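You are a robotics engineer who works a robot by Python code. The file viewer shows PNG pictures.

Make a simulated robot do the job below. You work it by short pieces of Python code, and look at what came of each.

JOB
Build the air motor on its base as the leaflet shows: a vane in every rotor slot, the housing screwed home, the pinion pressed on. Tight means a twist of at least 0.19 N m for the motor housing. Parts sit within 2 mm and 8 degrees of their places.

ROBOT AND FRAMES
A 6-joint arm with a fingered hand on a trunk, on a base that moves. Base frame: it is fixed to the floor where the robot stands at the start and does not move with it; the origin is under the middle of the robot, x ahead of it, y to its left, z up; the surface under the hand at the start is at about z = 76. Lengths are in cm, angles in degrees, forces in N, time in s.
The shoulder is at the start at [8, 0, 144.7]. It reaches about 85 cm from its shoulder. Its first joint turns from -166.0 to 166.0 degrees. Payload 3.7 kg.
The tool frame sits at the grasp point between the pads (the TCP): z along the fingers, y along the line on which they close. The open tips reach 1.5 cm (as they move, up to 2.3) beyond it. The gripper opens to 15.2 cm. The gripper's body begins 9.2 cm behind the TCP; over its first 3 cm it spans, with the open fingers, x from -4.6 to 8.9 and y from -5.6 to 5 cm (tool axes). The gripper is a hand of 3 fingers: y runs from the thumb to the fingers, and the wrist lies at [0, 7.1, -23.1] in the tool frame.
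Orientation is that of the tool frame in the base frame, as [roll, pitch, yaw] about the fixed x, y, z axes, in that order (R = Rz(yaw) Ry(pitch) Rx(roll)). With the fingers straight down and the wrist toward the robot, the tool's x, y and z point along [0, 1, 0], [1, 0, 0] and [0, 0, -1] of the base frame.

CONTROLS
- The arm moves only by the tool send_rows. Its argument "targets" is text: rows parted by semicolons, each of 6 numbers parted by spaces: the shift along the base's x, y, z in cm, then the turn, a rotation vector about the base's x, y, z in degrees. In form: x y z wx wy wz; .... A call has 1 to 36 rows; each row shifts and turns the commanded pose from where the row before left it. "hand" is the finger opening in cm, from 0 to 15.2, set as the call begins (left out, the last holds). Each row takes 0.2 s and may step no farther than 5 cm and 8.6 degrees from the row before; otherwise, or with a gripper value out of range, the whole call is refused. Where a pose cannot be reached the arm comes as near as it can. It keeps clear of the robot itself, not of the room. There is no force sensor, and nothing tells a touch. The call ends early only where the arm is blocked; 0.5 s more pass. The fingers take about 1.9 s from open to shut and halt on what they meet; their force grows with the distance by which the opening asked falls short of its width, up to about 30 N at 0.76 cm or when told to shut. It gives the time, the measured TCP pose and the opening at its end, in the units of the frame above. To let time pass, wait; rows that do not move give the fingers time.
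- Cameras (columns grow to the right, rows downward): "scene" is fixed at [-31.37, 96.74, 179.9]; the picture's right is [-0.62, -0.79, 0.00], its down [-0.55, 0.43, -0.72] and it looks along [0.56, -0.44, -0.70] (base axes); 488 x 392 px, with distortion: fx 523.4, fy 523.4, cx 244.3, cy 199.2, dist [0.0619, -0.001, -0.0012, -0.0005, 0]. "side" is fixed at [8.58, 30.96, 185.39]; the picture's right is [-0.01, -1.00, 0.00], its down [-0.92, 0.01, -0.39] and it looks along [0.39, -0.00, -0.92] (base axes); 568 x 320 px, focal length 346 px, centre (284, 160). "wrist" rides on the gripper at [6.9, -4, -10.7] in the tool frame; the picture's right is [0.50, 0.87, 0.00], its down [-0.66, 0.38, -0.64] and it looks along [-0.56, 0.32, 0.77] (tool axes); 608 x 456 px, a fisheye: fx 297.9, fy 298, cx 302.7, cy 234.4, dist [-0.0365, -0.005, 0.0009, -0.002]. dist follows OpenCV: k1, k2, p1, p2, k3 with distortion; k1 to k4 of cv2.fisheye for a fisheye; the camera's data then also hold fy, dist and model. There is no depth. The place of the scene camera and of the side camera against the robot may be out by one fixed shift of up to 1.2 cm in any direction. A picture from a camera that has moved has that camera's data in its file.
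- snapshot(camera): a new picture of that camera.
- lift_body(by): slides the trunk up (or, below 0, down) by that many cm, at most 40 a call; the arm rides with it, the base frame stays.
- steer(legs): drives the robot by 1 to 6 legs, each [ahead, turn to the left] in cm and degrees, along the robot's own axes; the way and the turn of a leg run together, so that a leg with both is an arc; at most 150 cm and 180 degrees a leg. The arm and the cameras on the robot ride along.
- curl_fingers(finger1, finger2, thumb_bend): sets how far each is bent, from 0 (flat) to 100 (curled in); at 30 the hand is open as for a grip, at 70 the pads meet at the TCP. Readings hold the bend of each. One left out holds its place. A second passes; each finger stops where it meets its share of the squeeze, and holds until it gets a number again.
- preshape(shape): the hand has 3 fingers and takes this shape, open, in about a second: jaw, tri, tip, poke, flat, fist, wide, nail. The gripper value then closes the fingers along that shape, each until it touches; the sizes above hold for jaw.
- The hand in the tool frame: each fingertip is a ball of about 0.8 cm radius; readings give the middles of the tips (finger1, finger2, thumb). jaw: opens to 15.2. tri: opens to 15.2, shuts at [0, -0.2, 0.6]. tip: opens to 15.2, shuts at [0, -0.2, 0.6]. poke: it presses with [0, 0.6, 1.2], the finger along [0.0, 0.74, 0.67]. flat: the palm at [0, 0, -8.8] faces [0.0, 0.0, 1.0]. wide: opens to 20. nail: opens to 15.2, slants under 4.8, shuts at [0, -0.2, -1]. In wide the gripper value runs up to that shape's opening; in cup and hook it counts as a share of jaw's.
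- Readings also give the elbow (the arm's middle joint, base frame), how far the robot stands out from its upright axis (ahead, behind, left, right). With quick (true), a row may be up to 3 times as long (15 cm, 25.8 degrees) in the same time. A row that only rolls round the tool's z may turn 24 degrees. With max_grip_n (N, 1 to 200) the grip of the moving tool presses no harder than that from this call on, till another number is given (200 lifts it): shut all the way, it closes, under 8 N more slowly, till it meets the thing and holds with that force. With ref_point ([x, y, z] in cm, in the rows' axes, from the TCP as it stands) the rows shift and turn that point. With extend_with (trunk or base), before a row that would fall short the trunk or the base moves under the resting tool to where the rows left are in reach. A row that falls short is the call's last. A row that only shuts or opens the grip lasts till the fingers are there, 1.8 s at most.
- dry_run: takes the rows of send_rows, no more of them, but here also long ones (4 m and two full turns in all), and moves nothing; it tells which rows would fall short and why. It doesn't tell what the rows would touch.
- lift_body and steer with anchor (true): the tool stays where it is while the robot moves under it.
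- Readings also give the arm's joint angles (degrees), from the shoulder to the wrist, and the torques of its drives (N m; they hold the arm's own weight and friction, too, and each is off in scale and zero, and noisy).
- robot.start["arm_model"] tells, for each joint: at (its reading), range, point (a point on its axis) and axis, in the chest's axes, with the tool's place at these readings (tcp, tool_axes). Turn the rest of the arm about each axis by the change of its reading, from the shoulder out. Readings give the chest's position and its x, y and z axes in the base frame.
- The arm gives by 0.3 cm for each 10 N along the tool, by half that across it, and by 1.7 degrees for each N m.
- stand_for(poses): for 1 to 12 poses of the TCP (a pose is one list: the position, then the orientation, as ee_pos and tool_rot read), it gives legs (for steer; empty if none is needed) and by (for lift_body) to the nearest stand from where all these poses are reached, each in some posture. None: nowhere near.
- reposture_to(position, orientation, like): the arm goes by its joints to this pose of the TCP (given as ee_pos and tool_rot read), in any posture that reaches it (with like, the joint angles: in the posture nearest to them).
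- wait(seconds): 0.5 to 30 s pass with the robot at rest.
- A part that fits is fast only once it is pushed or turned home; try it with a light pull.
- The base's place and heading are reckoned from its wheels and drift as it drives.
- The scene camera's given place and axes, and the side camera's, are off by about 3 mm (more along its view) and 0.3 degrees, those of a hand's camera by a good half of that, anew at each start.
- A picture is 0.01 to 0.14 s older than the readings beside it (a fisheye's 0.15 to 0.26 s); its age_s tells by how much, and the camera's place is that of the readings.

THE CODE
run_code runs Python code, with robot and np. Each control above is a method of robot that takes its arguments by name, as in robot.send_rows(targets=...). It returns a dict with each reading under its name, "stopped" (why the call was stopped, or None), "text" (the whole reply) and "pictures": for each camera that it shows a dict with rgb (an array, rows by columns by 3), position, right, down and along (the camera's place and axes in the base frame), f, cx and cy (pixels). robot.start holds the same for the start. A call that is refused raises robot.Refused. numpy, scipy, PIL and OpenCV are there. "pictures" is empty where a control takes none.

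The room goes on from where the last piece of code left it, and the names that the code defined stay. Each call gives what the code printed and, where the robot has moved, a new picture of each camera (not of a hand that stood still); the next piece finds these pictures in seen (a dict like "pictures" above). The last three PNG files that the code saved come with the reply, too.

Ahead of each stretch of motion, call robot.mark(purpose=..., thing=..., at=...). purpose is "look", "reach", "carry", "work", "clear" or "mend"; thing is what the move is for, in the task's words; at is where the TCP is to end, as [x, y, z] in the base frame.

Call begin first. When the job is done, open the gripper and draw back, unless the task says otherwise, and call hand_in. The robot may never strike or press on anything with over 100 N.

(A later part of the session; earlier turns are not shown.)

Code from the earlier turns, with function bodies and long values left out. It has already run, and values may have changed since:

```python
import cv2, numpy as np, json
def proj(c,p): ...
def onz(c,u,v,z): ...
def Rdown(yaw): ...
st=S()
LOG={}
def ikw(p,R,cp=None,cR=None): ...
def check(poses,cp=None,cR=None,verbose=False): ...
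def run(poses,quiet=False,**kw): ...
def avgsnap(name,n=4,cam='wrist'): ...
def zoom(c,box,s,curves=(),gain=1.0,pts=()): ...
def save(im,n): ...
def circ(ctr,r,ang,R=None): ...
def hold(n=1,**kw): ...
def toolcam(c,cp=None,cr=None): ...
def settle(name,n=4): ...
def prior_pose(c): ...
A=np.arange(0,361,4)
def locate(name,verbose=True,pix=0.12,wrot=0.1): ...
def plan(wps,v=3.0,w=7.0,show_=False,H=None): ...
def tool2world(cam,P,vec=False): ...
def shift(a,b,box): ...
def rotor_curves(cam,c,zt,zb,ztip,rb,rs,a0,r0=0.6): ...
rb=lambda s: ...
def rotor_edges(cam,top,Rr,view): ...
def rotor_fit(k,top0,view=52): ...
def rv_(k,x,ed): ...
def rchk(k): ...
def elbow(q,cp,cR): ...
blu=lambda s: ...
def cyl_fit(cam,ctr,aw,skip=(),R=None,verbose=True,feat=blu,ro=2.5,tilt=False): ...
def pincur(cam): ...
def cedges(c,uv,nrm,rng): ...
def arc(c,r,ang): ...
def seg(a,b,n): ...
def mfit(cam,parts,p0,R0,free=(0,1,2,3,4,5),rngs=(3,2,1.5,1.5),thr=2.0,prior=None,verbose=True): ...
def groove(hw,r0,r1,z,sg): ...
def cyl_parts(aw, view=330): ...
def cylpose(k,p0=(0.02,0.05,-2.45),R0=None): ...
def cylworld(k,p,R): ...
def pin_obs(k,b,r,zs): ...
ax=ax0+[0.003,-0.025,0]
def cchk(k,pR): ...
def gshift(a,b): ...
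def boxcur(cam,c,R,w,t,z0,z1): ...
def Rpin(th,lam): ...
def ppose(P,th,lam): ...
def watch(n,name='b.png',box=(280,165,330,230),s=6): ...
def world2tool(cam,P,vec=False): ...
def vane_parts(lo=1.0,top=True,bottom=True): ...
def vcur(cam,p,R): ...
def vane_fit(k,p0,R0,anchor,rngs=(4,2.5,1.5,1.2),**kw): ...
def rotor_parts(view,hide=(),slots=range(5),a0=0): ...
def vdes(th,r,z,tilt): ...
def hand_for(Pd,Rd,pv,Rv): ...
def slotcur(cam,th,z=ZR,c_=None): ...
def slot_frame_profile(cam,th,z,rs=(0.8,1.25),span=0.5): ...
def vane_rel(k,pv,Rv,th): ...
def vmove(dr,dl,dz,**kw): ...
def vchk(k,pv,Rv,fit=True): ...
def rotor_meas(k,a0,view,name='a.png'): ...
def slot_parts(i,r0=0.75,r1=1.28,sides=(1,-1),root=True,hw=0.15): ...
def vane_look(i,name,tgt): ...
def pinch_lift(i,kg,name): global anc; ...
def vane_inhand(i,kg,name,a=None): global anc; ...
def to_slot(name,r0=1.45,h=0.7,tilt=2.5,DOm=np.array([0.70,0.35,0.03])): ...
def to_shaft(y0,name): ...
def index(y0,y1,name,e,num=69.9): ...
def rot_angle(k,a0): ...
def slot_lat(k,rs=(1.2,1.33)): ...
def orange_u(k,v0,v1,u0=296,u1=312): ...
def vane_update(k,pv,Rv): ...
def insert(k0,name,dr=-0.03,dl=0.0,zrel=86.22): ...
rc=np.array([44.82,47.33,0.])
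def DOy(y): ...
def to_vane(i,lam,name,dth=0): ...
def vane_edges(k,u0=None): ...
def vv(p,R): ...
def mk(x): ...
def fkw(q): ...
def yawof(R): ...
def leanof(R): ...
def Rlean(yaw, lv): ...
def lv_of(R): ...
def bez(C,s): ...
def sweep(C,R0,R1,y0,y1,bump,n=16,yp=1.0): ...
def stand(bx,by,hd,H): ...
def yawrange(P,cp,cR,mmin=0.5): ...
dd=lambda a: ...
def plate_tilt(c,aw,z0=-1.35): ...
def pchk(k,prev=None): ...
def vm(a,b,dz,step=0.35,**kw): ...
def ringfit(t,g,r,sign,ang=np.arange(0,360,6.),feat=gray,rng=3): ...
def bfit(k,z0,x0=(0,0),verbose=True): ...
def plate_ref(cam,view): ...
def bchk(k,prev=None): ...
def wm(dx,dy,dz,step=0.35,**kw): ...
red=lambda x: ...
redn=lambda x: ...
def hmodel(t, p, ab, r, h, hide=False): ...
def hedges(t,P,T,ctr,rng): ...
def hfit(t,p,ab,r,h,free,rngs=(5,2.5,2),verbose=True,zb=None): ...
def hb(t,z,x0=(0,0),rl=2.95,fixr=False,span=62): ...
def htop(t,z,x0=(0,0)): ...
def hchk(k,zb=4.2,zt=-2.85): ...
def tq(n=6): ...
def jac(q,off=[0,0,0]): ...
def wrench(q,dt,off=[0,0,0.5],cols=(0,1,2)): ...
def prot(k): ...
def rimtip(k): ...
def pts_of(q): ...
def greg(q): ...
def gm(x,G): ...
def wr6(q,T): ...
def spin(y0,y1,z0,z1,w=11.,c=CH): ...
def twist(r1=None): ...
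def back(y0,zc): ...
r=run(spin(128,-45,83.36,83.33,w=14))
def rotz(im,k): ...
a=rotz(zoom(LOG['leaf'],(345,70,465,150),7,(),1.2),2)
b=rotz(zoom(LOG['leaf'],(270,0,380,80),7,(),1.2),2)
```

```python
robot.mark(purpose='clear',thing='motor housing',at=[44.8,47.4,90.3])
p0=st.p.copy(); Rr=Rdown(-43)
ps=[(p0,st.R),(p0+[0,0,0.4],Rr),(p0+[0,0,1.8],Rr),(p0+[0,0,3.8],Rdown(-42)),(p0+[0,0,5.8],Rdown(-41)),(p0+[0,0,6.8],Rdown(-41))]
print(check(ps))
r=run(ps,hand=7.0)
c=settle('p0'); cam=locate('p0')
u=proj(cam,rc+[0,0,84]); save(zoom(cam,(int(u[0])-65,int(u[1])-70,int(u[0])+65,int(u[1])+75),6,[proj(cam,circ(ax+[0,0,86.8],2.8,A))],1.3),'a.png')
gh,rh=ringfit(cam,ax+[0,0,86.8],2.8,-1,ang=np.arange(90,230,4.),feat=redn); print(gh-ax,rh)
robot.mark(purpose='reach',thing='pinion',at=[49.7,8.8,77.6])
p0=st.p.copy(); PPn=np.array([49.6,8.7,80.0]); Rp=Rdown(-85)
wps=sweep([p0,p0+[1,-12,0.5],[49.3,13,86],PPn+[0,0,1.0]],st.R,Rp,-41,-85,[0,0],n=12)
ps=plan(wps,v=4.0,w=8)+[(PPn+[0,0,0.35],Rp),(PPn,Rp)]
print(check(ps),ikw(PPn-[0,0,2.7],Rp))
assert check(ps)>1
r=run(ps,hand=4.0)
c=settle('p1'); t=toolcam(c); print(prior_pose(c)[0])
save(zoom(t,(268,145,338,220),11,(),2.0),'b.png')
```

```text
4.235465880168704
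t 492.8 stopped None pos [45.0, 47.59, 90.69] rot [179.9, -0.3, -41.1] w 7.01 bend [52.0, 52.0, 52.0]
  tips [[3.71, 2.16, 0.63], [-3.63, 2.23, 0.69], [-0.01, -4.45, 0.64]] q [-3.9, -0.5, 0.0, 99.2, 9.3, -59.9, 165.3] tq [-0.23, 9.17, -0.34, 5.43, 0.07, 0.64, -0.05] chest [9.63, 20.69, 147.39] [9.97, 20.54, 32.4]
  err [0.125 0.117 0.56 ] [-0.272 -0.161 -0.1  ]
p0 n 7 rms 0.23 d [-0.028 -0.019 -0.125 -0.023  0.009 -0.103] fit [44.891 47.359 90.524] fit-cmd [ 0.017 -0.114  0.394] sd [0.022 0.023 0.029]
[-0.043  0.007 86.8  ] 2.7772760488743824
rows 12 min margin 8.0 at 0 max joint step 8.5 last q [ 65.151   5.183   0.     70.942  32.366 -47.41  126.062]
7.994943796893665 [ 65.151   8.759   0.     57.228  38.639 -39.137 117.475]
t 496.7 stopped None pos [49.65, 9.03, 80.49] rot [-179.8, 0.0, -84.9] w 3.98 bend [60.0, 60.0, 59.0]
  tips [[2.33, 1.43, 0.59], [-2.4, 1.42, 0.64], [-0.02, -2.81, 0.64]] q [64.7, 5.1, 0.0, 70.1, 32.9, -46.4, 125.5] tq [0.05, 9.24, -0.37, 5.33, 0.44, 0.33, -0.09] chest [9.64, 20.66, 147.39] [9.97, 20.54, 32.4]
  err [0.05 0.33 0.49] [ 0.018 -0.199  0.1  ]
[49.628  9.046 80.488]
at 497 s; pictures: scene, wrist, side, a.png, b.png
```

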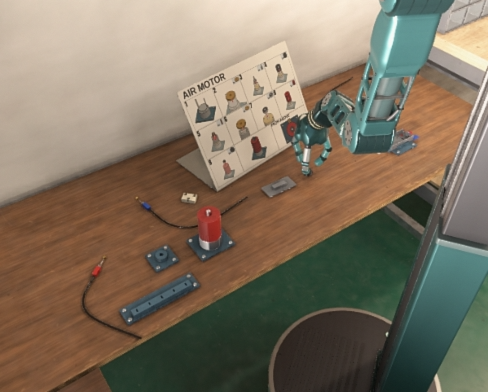

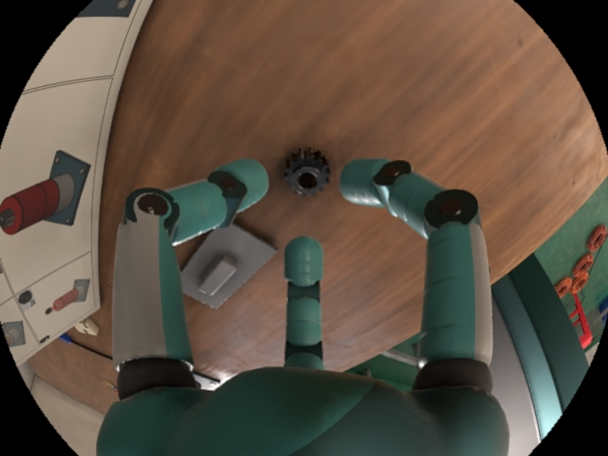

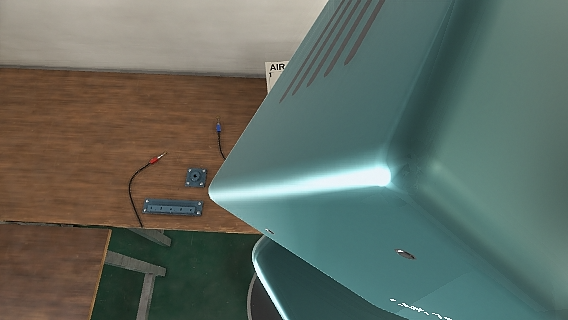

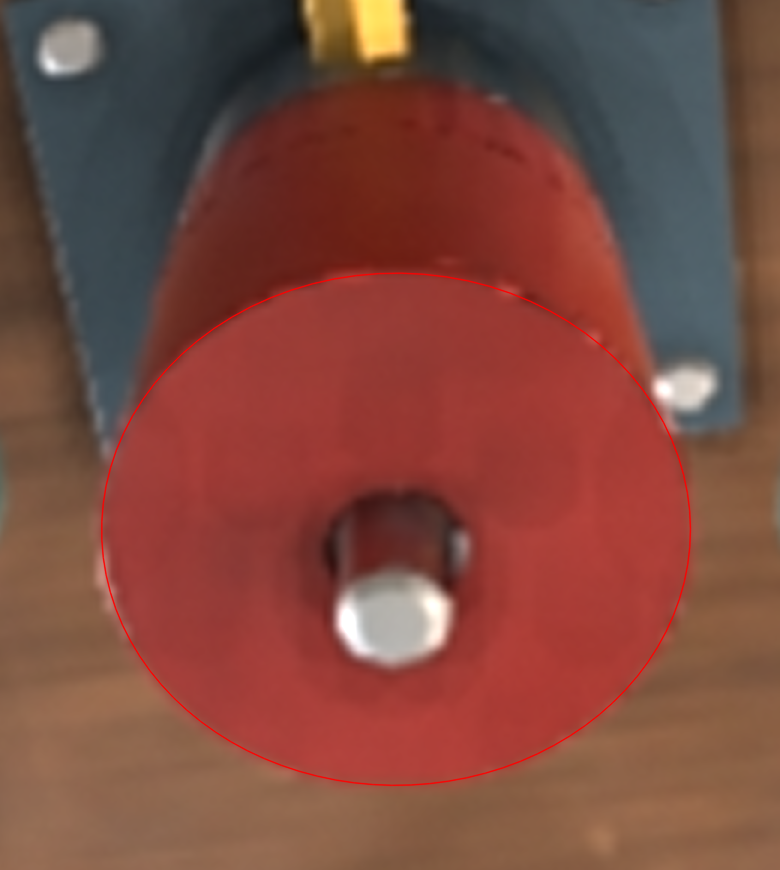

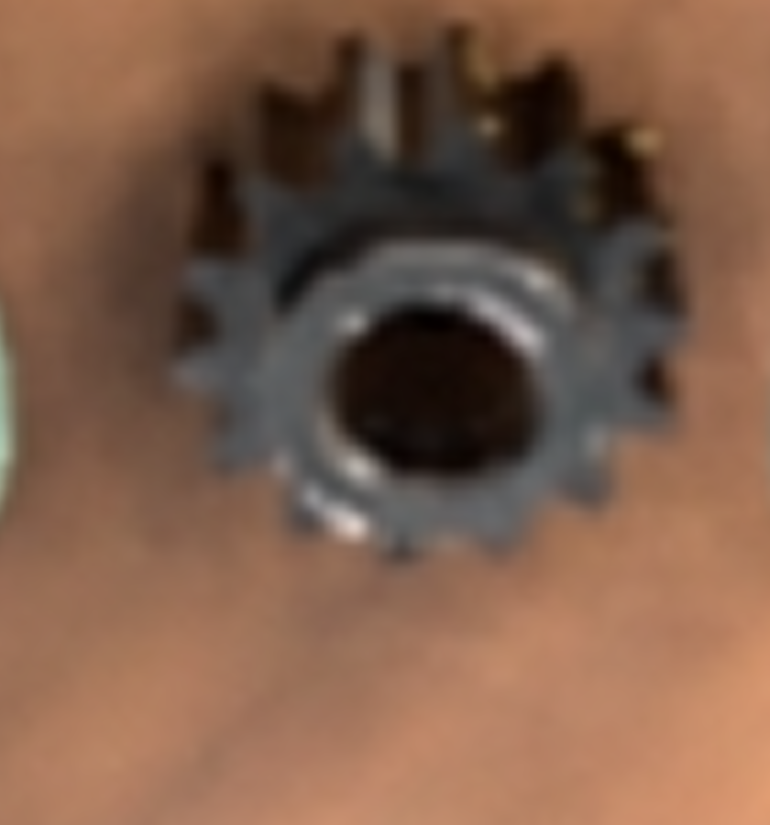

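```python
def pfit(k,z,x0=(0,0),verbose=True):
    t=toolcam(LOG[k]); g,r_=ringfit(t,[x0[0],x0[1],z],0.5,1,feat=lambda x:np.minimum(x[...,2],60),rng=4)
    if verbose: print(k,'bore centre',g,'r',round(r_,3))
    return g,r_
zt=80.49-76.0-1.7
g0=np.ravel(onz(t,np.array([307.7]),np.array([180.5]),zt)); print(g0)
g,rb_=pfit('p1',zt,g0[:2])
d=st.R@np.array([g[0]-0.02,g[1]-0.08,0]); p0=st.p.copy()
r=run([(p0+d*a+[0,0,-2.95*b],st.R) for a,b in ((0.6,0.15),(1,0.42),(1,0.68),(1,0.86),(1,0.96),(1,1))])
c=settle('p2'); t=toolcam(c); zt=prior_pose(c)[0][2]-77.7; print(zt); g,rb_=pfit('p2',zt)
save(zoom(t,(255,160,355,260),8,[proj(t,circ(g,0.5,A)),proj(t,circ(g+[0,0,0.47],1.3,A)),proj(t,circ(g+[0,0,1.7],1.3,np.arange(-100,40,5)))],1.8),'a.png')
```

```text
[0.377 0.088 2.79 ]
p1 bore centre [0.368 0.043 2.79 ] r 0.489
t 498.8 stopped None pos [49.65, 8.43, 77.69] rot [-179.8, 0.0, -84.9] w 3.98 bend [60.0, 60.0, 59.0]
  tips [[2.33, 1.43, 0.59], [-2.4, 1.42, 0.64], [-0.02, -2.81, 0.64]] q [65.5, 8.7, 0.0, 58.2, 38.4, -40.1, 117.6] tq [0.04, 10.03, -0.39, 5.02, 0.42, 0.3, -0.12] chest [9.63, 20.68, 147.39] [9.97, 20.54, 32.4]
  err [-0.017  0.073  0.64 ] [ 0.018 -0.199  0.1  ]
-0.06948740858064184
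p2 bore centre [-0.215  0.165 -0.069] r 0.509
at 499 s; pictures: scene, wrist, side, a.png
```

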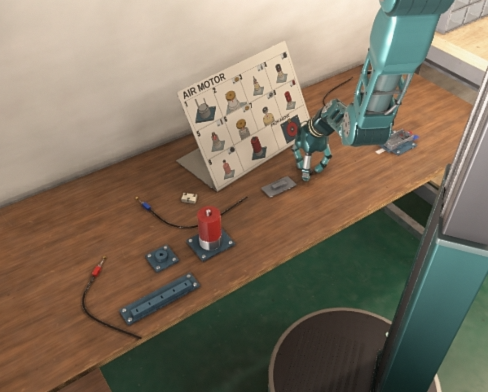

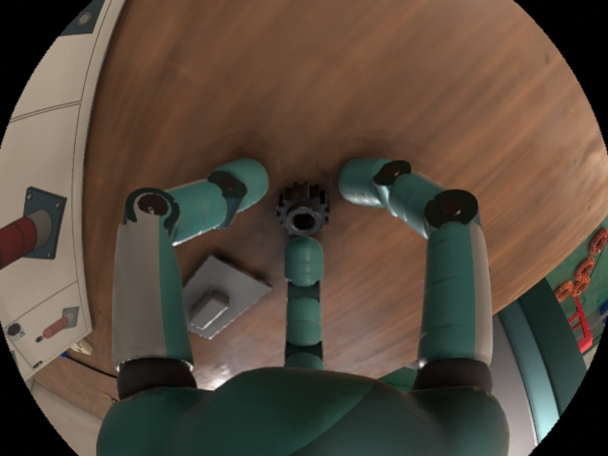

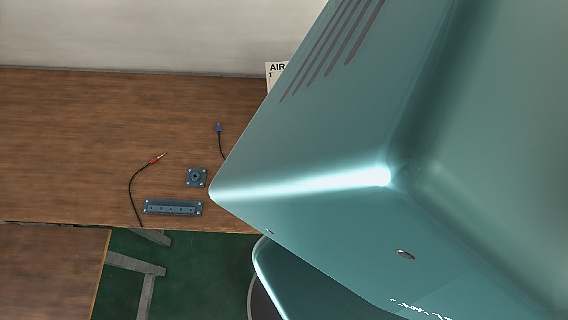

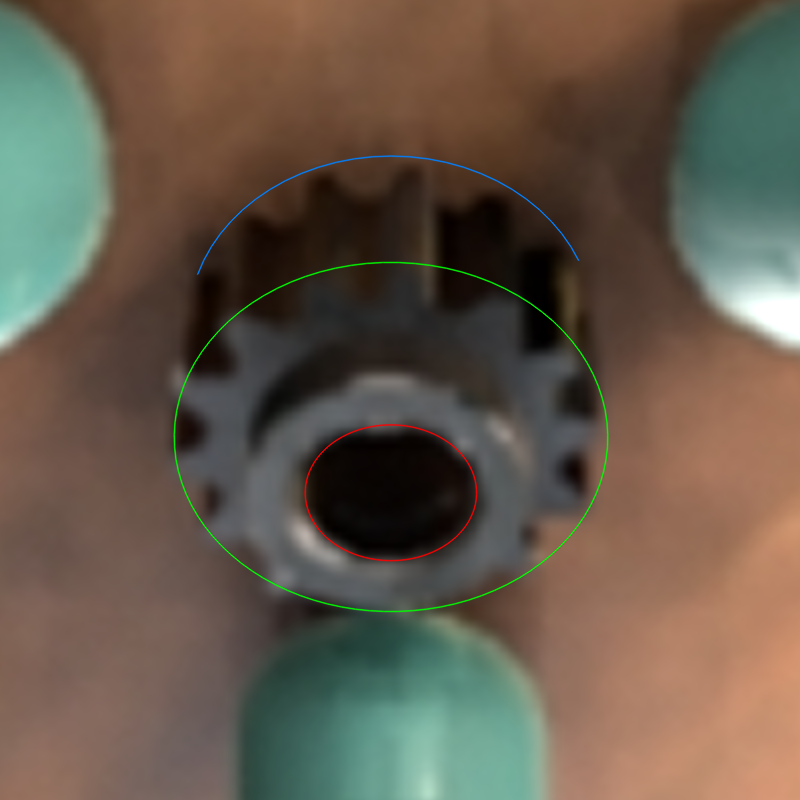

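```python
d=st.R@np.array([-0.11,0.05,0])
r=run([(st.p+d+[0,0,-0.14],st.R)],quiet=True); print(r['ee_pos'])
r=hold(1,hand=0,max_grip_n=8)
c=avgsnap('p3',3); zg=r['ee_pos'][2]-77.7; pfit('p3',zg)
robot.mark(purpose='carry',thing='pinion',at=[44.8,47.3,89.8])
p0=st.p.copy(); r=run([(p0+[0,0,z],st.R) for z in (0.4,1.2,2.0)])
c=settle('p4'); t=toolcam(c); g,rb_=pfit('p4',zg); print(shift('p3','p4',(285,205,325,235)))
save(zoom(t,(255,160,355,260),8,[proj(t,circ(g,0.5,A)),proj(t,circ(g+[0,0,0.47],1.25,A)),proj(t,circ(g+[0,0,1.7],1.25,np.arange(-100,40,5)))],1.8),'a.png')
```

```text
[49.69, 8.55, 77.67]
t 500.4 stopped None pos [49.75, 8.61, 77.61] rot [-179.7, 0.0, -84.8] w 2.74 bend [63.0, 63.0, 63.0]
  tips [[1.94, 1.07, 0.64], [-1.92, 1.12, 0.6], [0.04, -2.1, 0.65]] q [65.3, 8.7, 0.0, 58.0, 38.7, -39.8, 117.5] tq [0.33, 7.9, -0.25, 4.19, 0.05, 0.18, -0.16] chest [9.54, 20.65, 147.33] [9.97, 20.54, 32.4]
  err [0.142 0.148 0.7  ] [ 0.027 -0.299  0.2  ]
p3 bore centre [-0.151  0.21  -0.09 ] r 0.498
t 501.6 stopped None pos [49.51, 8.6, 79.48] rot [-179.9, 0.0, -84.8] w 2.29 bend [65.0, 64.0, 64.0]
  tips [[1.68, 0.95, 0.5], [-1.69, 1.02, 0.58], [-0.06, -1.67, 0.65]] q [65.3, 6.2, 0.0, 66.2, 34.6, -44.4, 122.8] tq [0.16, 11.34, -0.31, 4.99, 0.49, 0.36, -0.15] chest [9.63, 20.72, 147.37] [9.97, 20.54, 32.4]
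  err [-0.098  0.138  0.57 ] [ 0.009 -0.1    0.2  ]
p4 bore centre [ 0.016  0.188 -0.09 ] r 0.509
[ 0.9  -2.45]
at 502 s; pictures: scene, wrist, side, a.png
```

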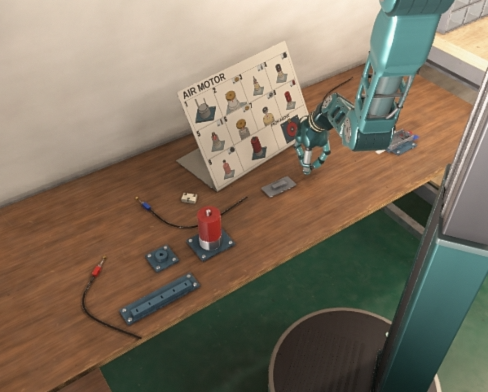

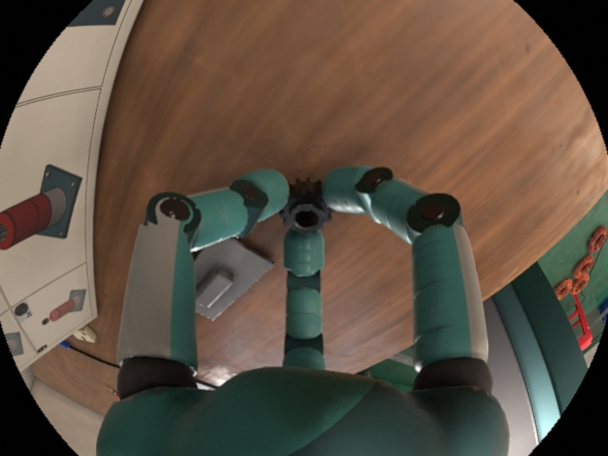

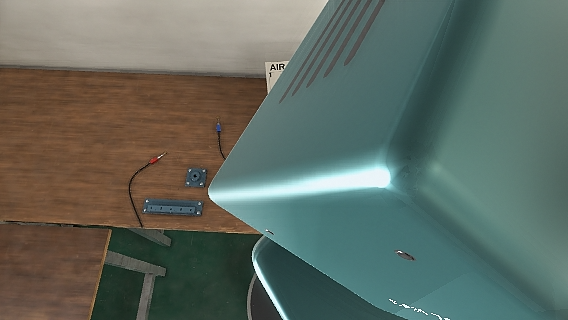

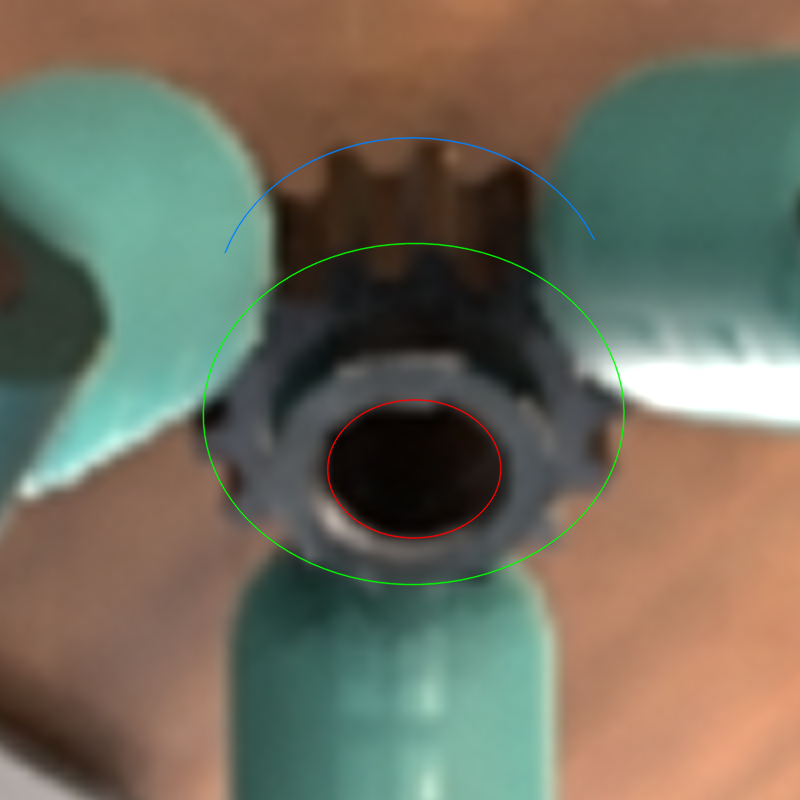

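```python
Rm=Rdown(-25); PM=rc+[0.0,0.08,90.15]-Rm@np.array([0.0,0.18,0])
p0=st.p.copy()
wps=sweep([p0,p0+[-0.5,3,7],PM+[0.8,-14,1.6],PM+[0,0,0.7]],st.R,Rm,-85,-25,[0,0],n=12)
ps=plan(wps,v=3.6,w=8)+[(PM+[0,0,0.25],Rm),(PM,Rm)]
assert check(ps)>1
r=run(ps)
def pinchk(k,prev=None,z=-0.09):
    c=settle(k); cam=locate(k); t=toolcam(c); g,rb_=pfit(k,z,(0,0.18))
    print('top off',tool2world(cam,g)-rc,'bottom off',tool2world(cam,g+[0,0,1.7])-rc,'shift',None if prev is None else shift(prev,k,(290,200,324,228)))
    f=twist(r)
    save(np.hstack([zoom(cam,(245,110,365,250),6,[proj(cam,circ(ax+[0,0,86.82],2.8,A)),proj(cam,circ(rc+[0,0,86.82],0.49,A))],1.4),zoom(cam,(282,170,330,240),12,[proj(cam,circ(rc+[0,0,88.17],0.36,A))],2.6)]),'a.png')
    return g
g=pinchk('p5','p4')
```

```text
rows 14 min margin 27.8 at 12 max joint step 9.3 last q [ -0.02    0.523   0.     98.43   22.408 -65.446 144.148]
t 505.9 stopped None pos [44.73, 47.73, 90.72] rot [-179.9, -0.1, -24.6] w 2.25 bend [65.0, 65.0, 65.0]
  tips [[1.63, 0.9, 0.57], [-1.61, 0.91, 0.43], [-0.06, -1.67, 0.65]] q [-0.5, 0.6, 0.0, 98.4, 22.3, -65.3, 144.2] tq [-0.39, 8.21, -0.38, 5.89, 0.34, 0.66, -0.09] chest [9.65, 20.75, 147.37] [9.97, 20.54, 32.4]
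  err [-0.166  0.157  0.57 ] [ 0.049 -0.133  0.4  ]
p5 n 8 rms 0.18 d [ 0.05  -0.04  -0.045 -0.064 -0.004 -0.09 ] fit [44.731 47.45  90.679] fit-cmd [-0.165 -0.124  0.529] sd [0.023 0.019 0.027]
p5 bore centre [-0.002  0.163 -0.09 ] r 0.504
top off [-0.159 -0.028 90.769] bottom off [-0.156 -0.029 89.069] shift [-1.42 -0.54]
wrench by the arm [-0.3   0.23  0.07 -0.05 -0.11 -0.07] sd [0.9  0.88 0.85 0.2  0.2  0.09]
at 506 s; pictures: scene, wrist, side, a.png
```

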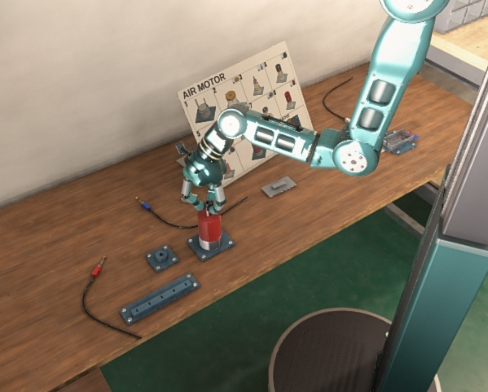

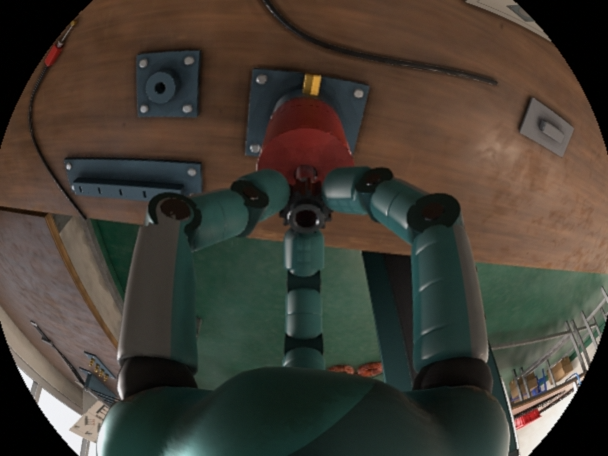

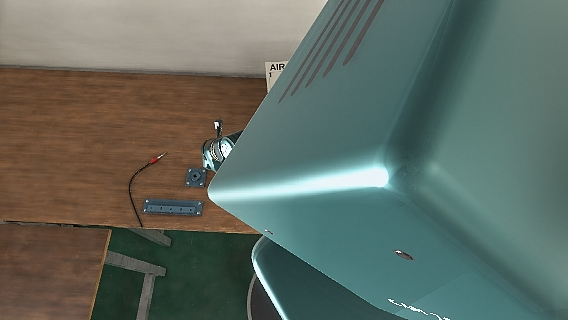

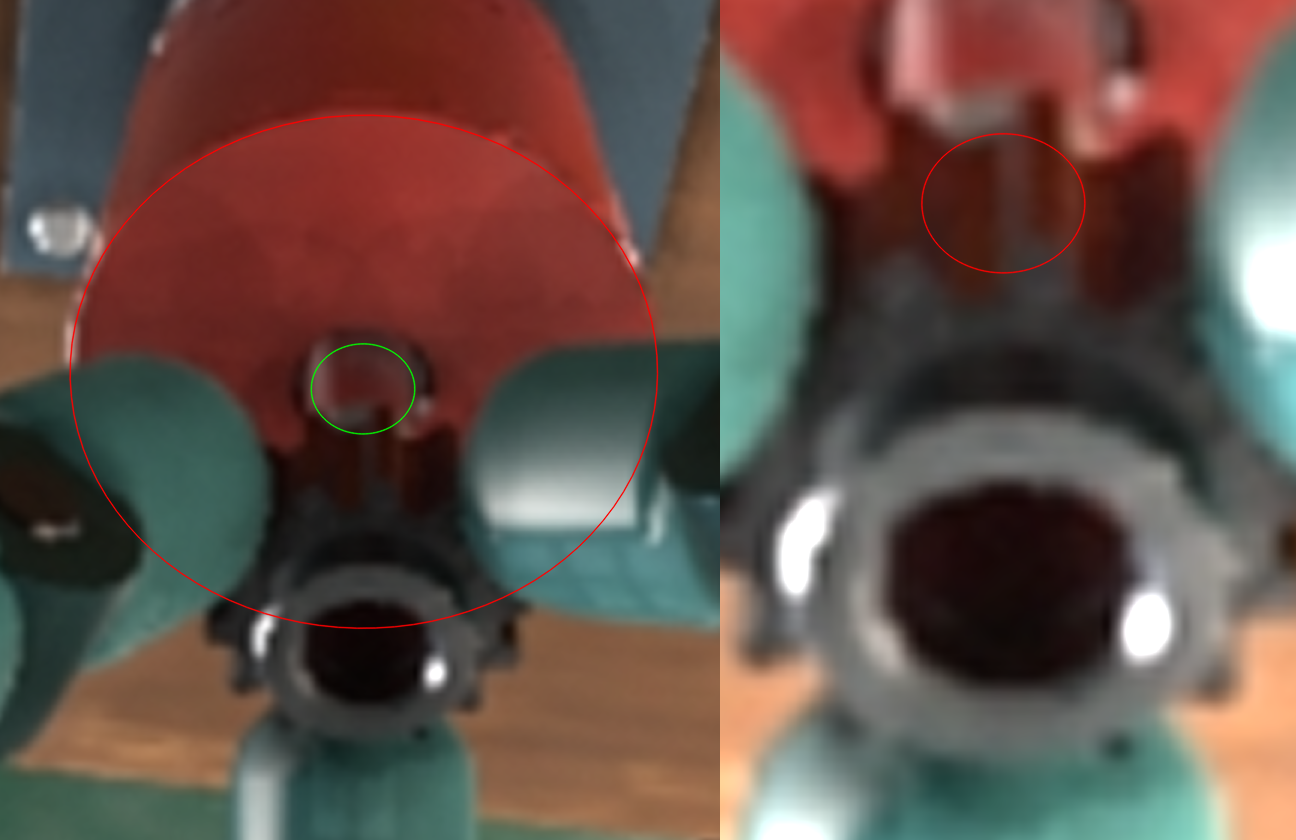

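```python
r=wm(0.13,0.02,-0.62)
g=pinchk('p6','p5')
```

```text
t 507.3 stopped None pos [44.89, 47.83, 90.11] rot [-179.9, -0.1, -24.6] w 2.25 bend [65.0, 65.0, 65.0]
  tips [[1.63, 0.9, 0.57], [-1.61, 0.91, 0.43], [-0.06, -1.67, 0.65]] q [-0.4, 0.8, 0.0, 96.6, 22.6, -64.0, 143.4] tq [0.17, 9.8, -0.32, 5.37, 0.46, 0.61, -0.14] chest [9.63, 20.73, 147.37] [9.97, 20.54, 32.4]
  err [-0.136  0.237  0.58 ] [ 0.049 -0.133  0.4  ]
p6 n 9 rms 0.22 d [ 0.049 -0.065 -0.076 -0.147 -0.019 -0.092] fit [44.907 47.512 89.996] fit-cmd [-0.119 -0.081  0.466] sd [0.021 0.019 0.029]
p6 bore centre [-0.002  0.161 -0.09 ] r 0.504
top off [ 0.019  0.037 90.087] bottom off [ 0.021  0.032 88.387] shift [0.   0.03]
wrench by the arm [ 0.73  0.6  -0.12 -0.11  0.15  0.02] sd [0.9  0.88 0.86 0.2  0.2  0.09]
at 508 s; pictures: scene, wrist, side, a.png
```

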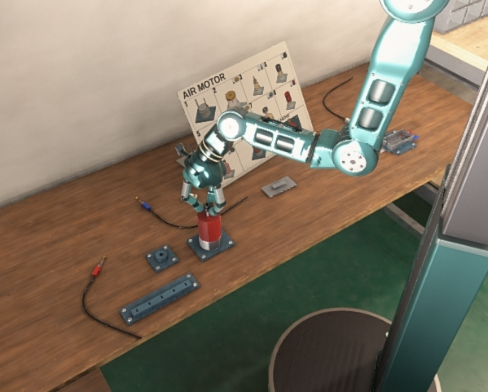

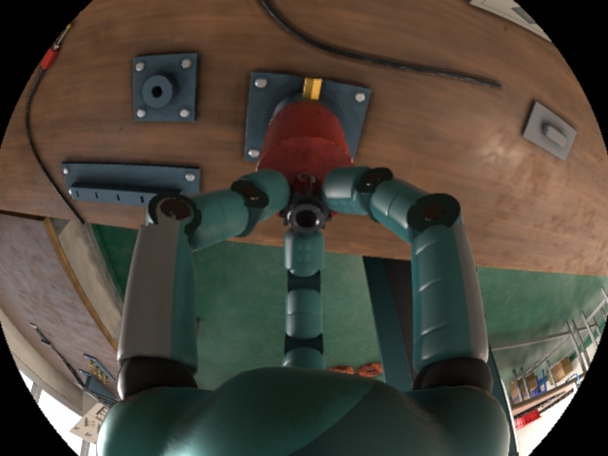

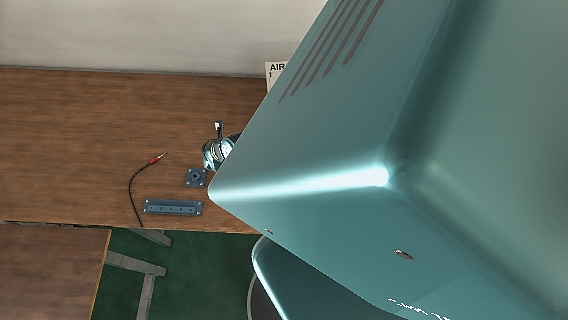

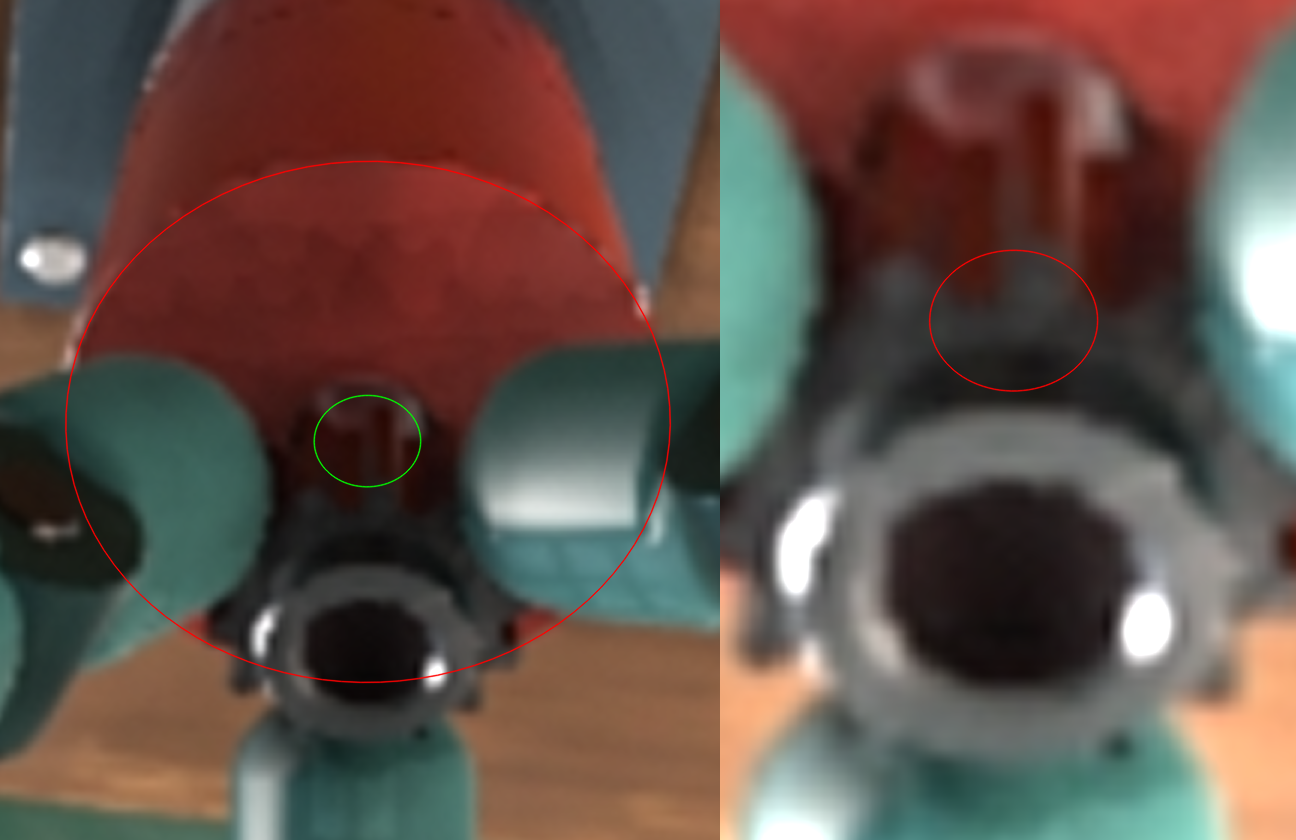

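```python
r=wm(0.0,-0.015,-0.6,step=0.2)
g=pinchk('p7','p6')
```

```text
t 508.8 stopped None pos [44.97, 47.9, 89.66] rot [-179.9, -0.1, -24.6] w 2.25 bend [65.0, 65.0, 65.0]
  tips [[1.63, 0.9, 0.57], [-1.61, 0.91, 0.43], [-0.06, -1.67, 0.65]] q [-0.4, 1.0, 0.0, 95.4, 22.8, -63.0, 142.9] tq [0.52, 8.67, -0.28, 5.3, 0.56, 0.65, -0.17] chest [9.64, 20.73, 147.37] [9.97, 20.54, 32.4]
  err [-0.056  0.322  0.73 ] [ 0.049 -0.133  0.4  ]
p7 n 9 rms 0.3 d [ 0.062 -0.097 -0.031 -0.067 -0.036 -0.048] fit [44.989 47.51  89.529] fit-cmd [-0.037 -0.068  0.599] sd [0.022 0.019 0.033]
p7 bore centre [-0.005  0.161 -0.09 ] r 0.507
top off [ 0.098  0.036 89.619] bottom off [ 0.102  0.034 87.919] shift [-0.03  0.05]
wrench by the arm [ 0.74  0.09 -0.89  0.08  0.1   0.06] sd [0.91 0.88 0.87 0.2  0.2  0.09]
at 509 s; pictures: scene, wrist, side, a.png
```

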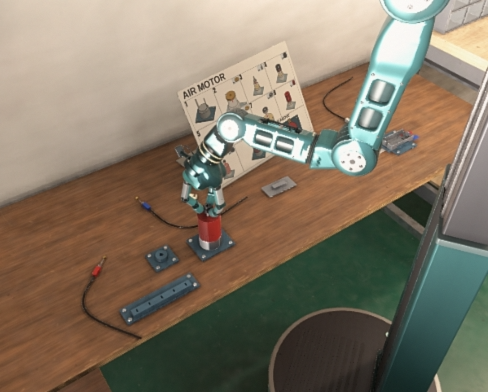

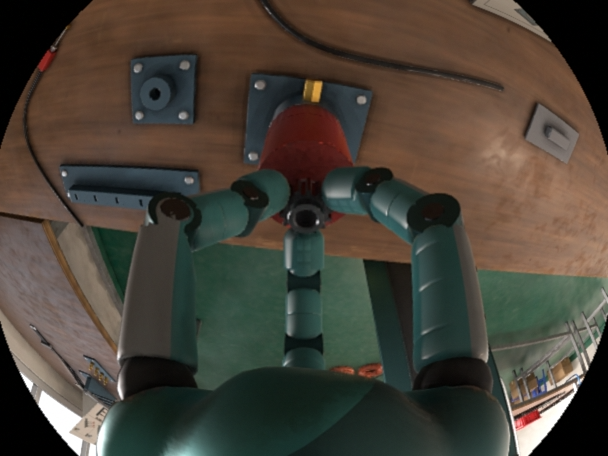

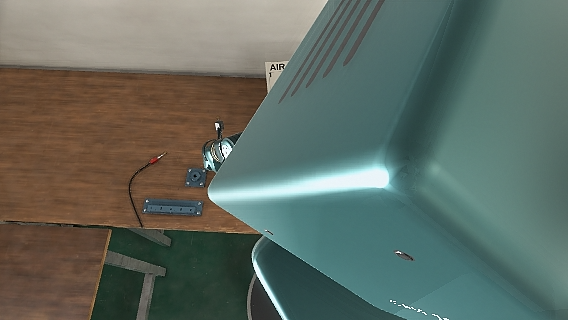

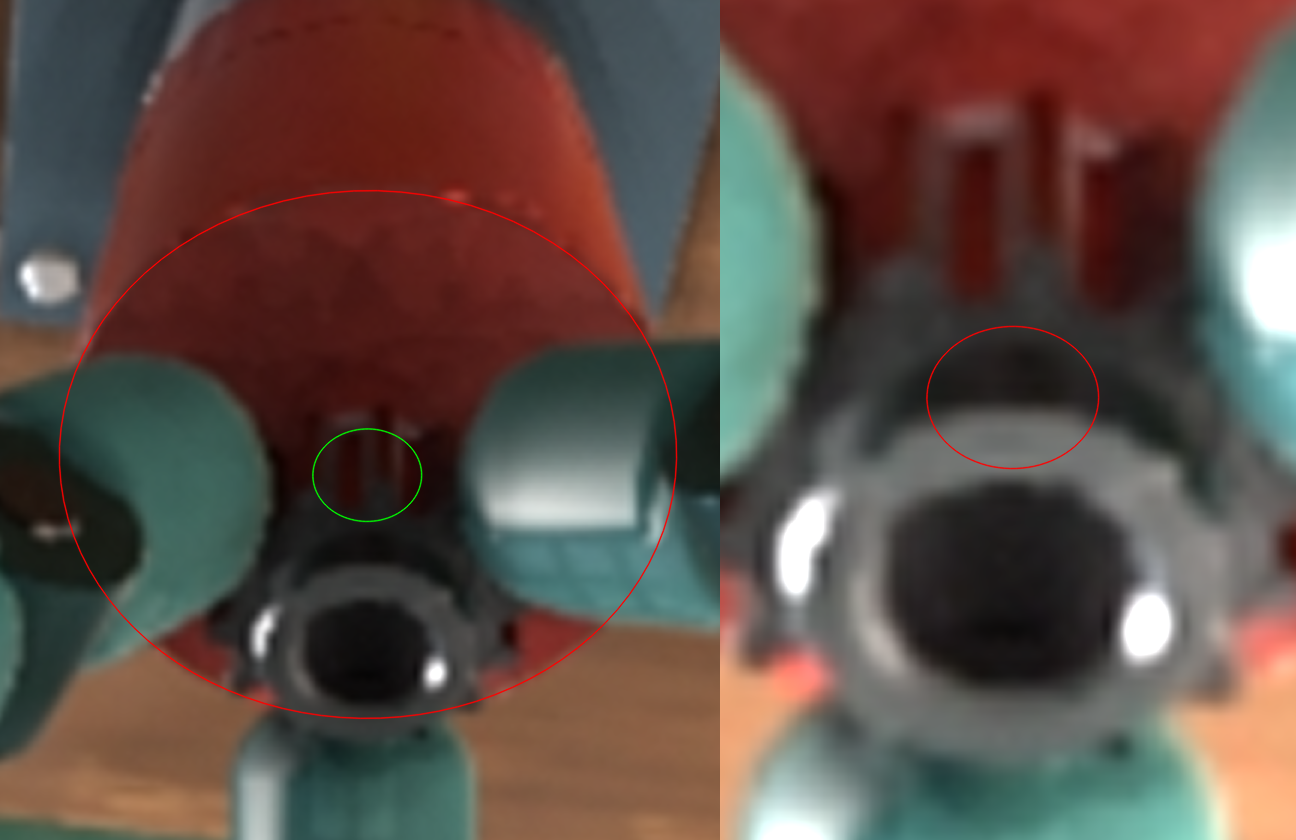

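```python
r=wm(-0.04,-0.01,-0.5,step=0.17,hand=0,max_grip_n=20)
g=pinchk('p8','p7')
```

```text
t 510.2 stopped None pos [45.02, 47.89, 88.97] rot [-180.0, -0.1, -24.6] w 2.28 bend [65.0, 65.0, 65.0]
  tips [[1.63, 0.9, 0.57], [-1.61, 0.91, 0.43], [0.03, -1.61, 0.4]] q [-0.4, 1.1, 0.0, 93.8, 23.1, -61.7, 142.4] tq [-0.11, 10.42, -0.38, 5.72, 0.44, 0.85, -0.23] chest [9.65, 20.75, 147.37] [9.97, 20.54, 32.4]
  err [0.034 0.322 0.54 ] [-0.042 -0.091  0.4  ]
p8 n 9 rms 0.19 d [-0.011 -0.009 -0.017 -0.169 -0.043 -0.099] fit [44.948 47.582 88.906] fit-cmd [-0.038  0.013  0.476] sd [0.019 0.016 0.021]
p8 bore centre [-0.05   0.224 -0.09 ] r 0.515
top off [-0.012  0.069 88.996] bottom off [-0.008  0.064 87.296] shift [0.3  1.42]
wrench by the arm [ 1.43  1.05  0.02 -0.05  0.05  0.04] sd [0.91 0.88 0.88 0.2  0.2  0.09]
at 511 s; pictures: scene, wrist, side, a.png
```

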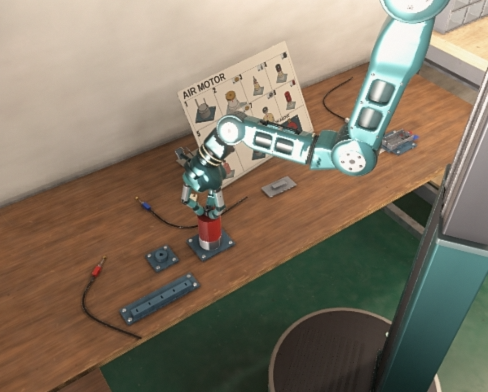

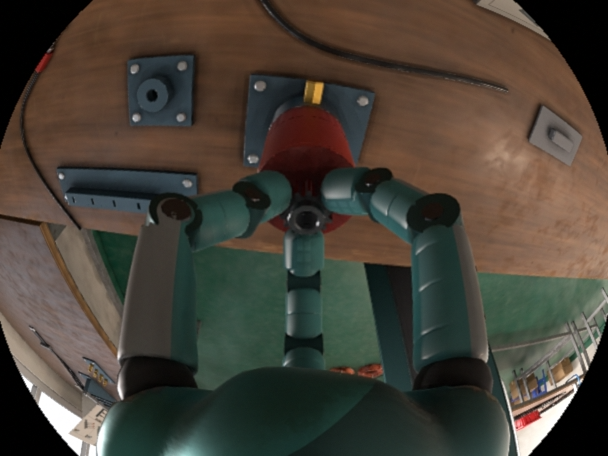

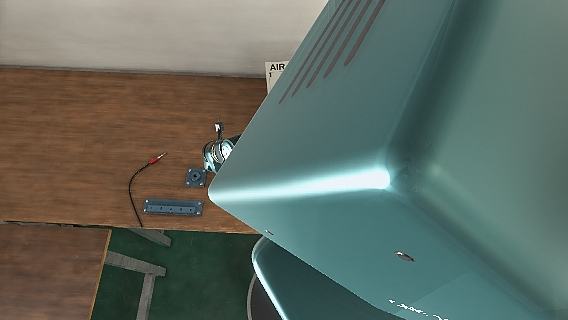

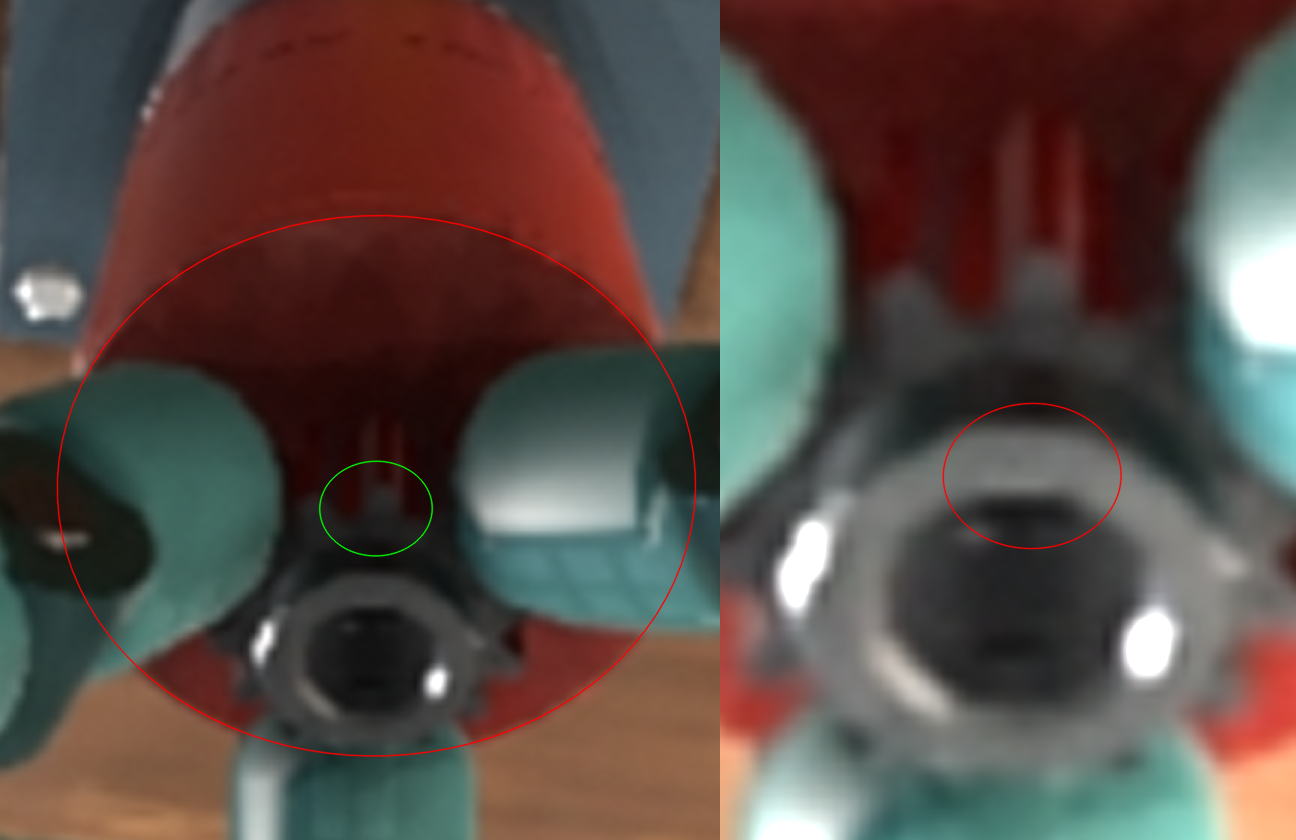

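```python
robot.mark(purpose='work',thing='pinion',at=[44.9,47.4,88.4])
r=wm(-0.02,-0.02,-0.45,step=0.15)
g=pinchk('p9','p8',z=-0.18)
```

```text
t 512.0 stopped None pos [45.09, 47.72, 88.58] rot [-179.8, -0.1, -24.6] w 2.28 bend [65.0, 65.0, 65.0]
  tips [[1.63, 0.9, 0.57], [-1.61, 0.91, 0.43], [0.03, -1.61, 0.4]] q [-0.2, 1.0, 0.0, 93.1, 23.4, -60.9, 141.8] tq [0.28, 9.02, -0.39, 5.39, 0.04, 0.62, -0.17] chest [9.61, 20.75, 147.37] [9.97, 20.54, 32.4]
  err [0.124 0.172 0.6  ] [ 0.14  -0.175  0.4  ]
p9 n 9 rms 0.22 d [ 0.    -0.015 -0.036 -0.045 -0.048 -0.127] fit [44.949 47.448 88.482] fit-cmd [-0.017 -0.1    0.502] sd [0.019 0.015 0.028]
p9 bore centre [ 0.008  0.187 -0.18 ] r 0.508
top off [ 0.058 -0.055 88.662] bottom off [ 0.063 -0.056 86.962] shift [0.01 0.04]
wrench by the arm [ 1.04 -0.12 -0.47 -0.11  0.06 -0.04] sd [0.91 0.89 0.89 0.2  0.2  0.09]
at 512 s; pictures: scene, wrist, side, a.png
```

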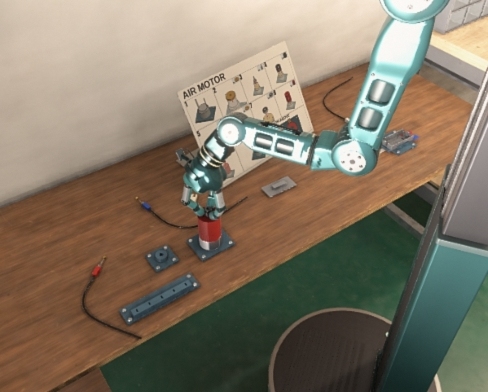

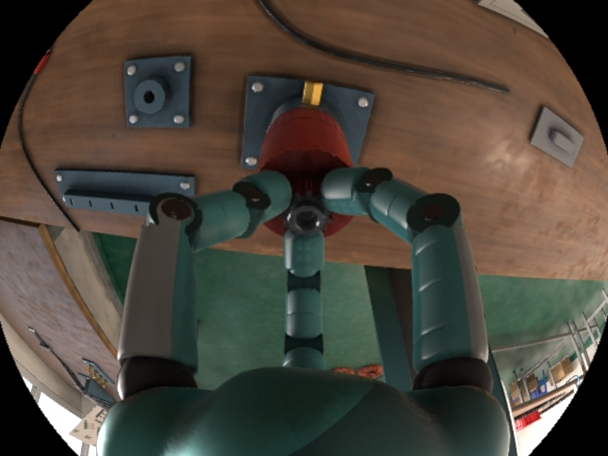

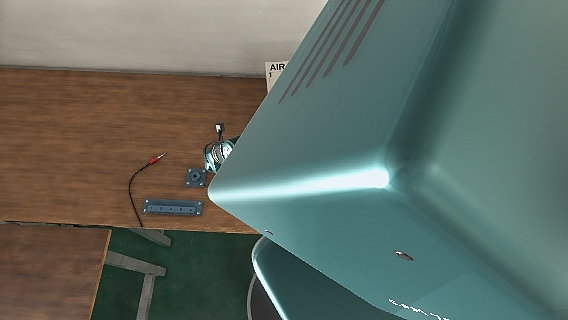

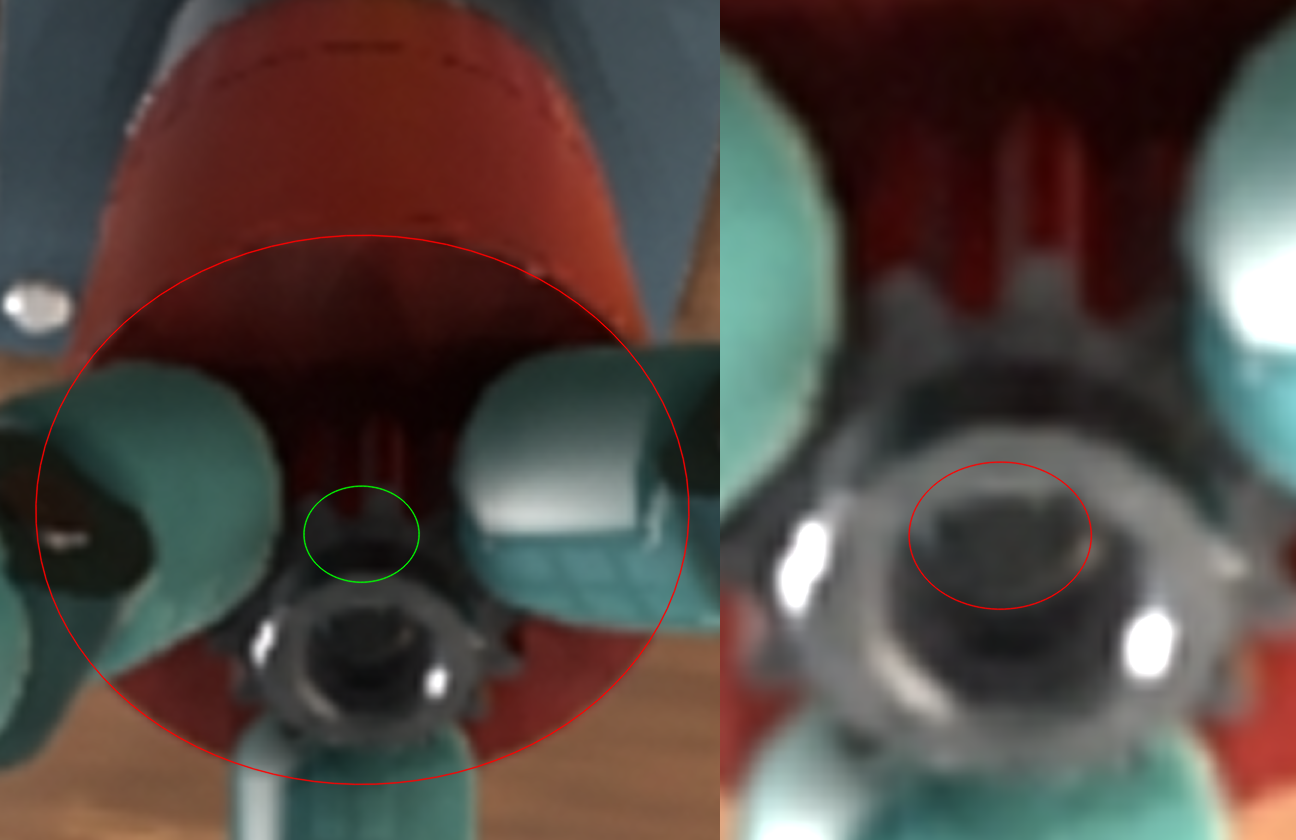

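```python
r=wm(0.0,0.01,-0.35,step=0.12)
g=pinchk('p10','p9',z=-0.18)
```

```text
t 513.6 stopped None pos [45.05, 47.74, 88.54] rot [-179.7, -0.1, -24.5] w 2.28 bend [66.0, 65.0, 65.0]
  tips [[1.63, 0.9, 0.57], [-1.61, 0.91, 0.43], [0.03, -1.61, 0.4]] q [-0.1, 1.0, 0.0, 92.5, 23.8, -60.4, 141.4] tq [1.51, 7.95, -0.3, 4.76, -0.58, 0.53, -0.46] chest [9.56, 20.68, 147.47] [9.97, 20.54, 32.4]
  err [0.084 0.182 0.91 ] [ 0.231 -0.216  0.5  ]
p10 n 9 rms 0.22 d [ 0.055  0.009 -0.118 -0.108  0.011 -0.091] fit [44.976 47.451 88.312] fit-cmd [ 0.01  -0.107  0.682] sd [0.02  0.017 0.027]
p10 bore centre [-0.101  0.247 -0.18 ] r 0.471
top off [-0.039 -0.061 88.491] bottom off [-0.035 -0.058 86.791] shift [0.23 0.68]
wrench by the arm [ 2.79 -2.66 -3.52  0.01  0.02  0.03] sd [0.91 0.89 0.89 0.2  0.2  0.09]
at 514 s; pictures: scene, wrist, side, a.png
```

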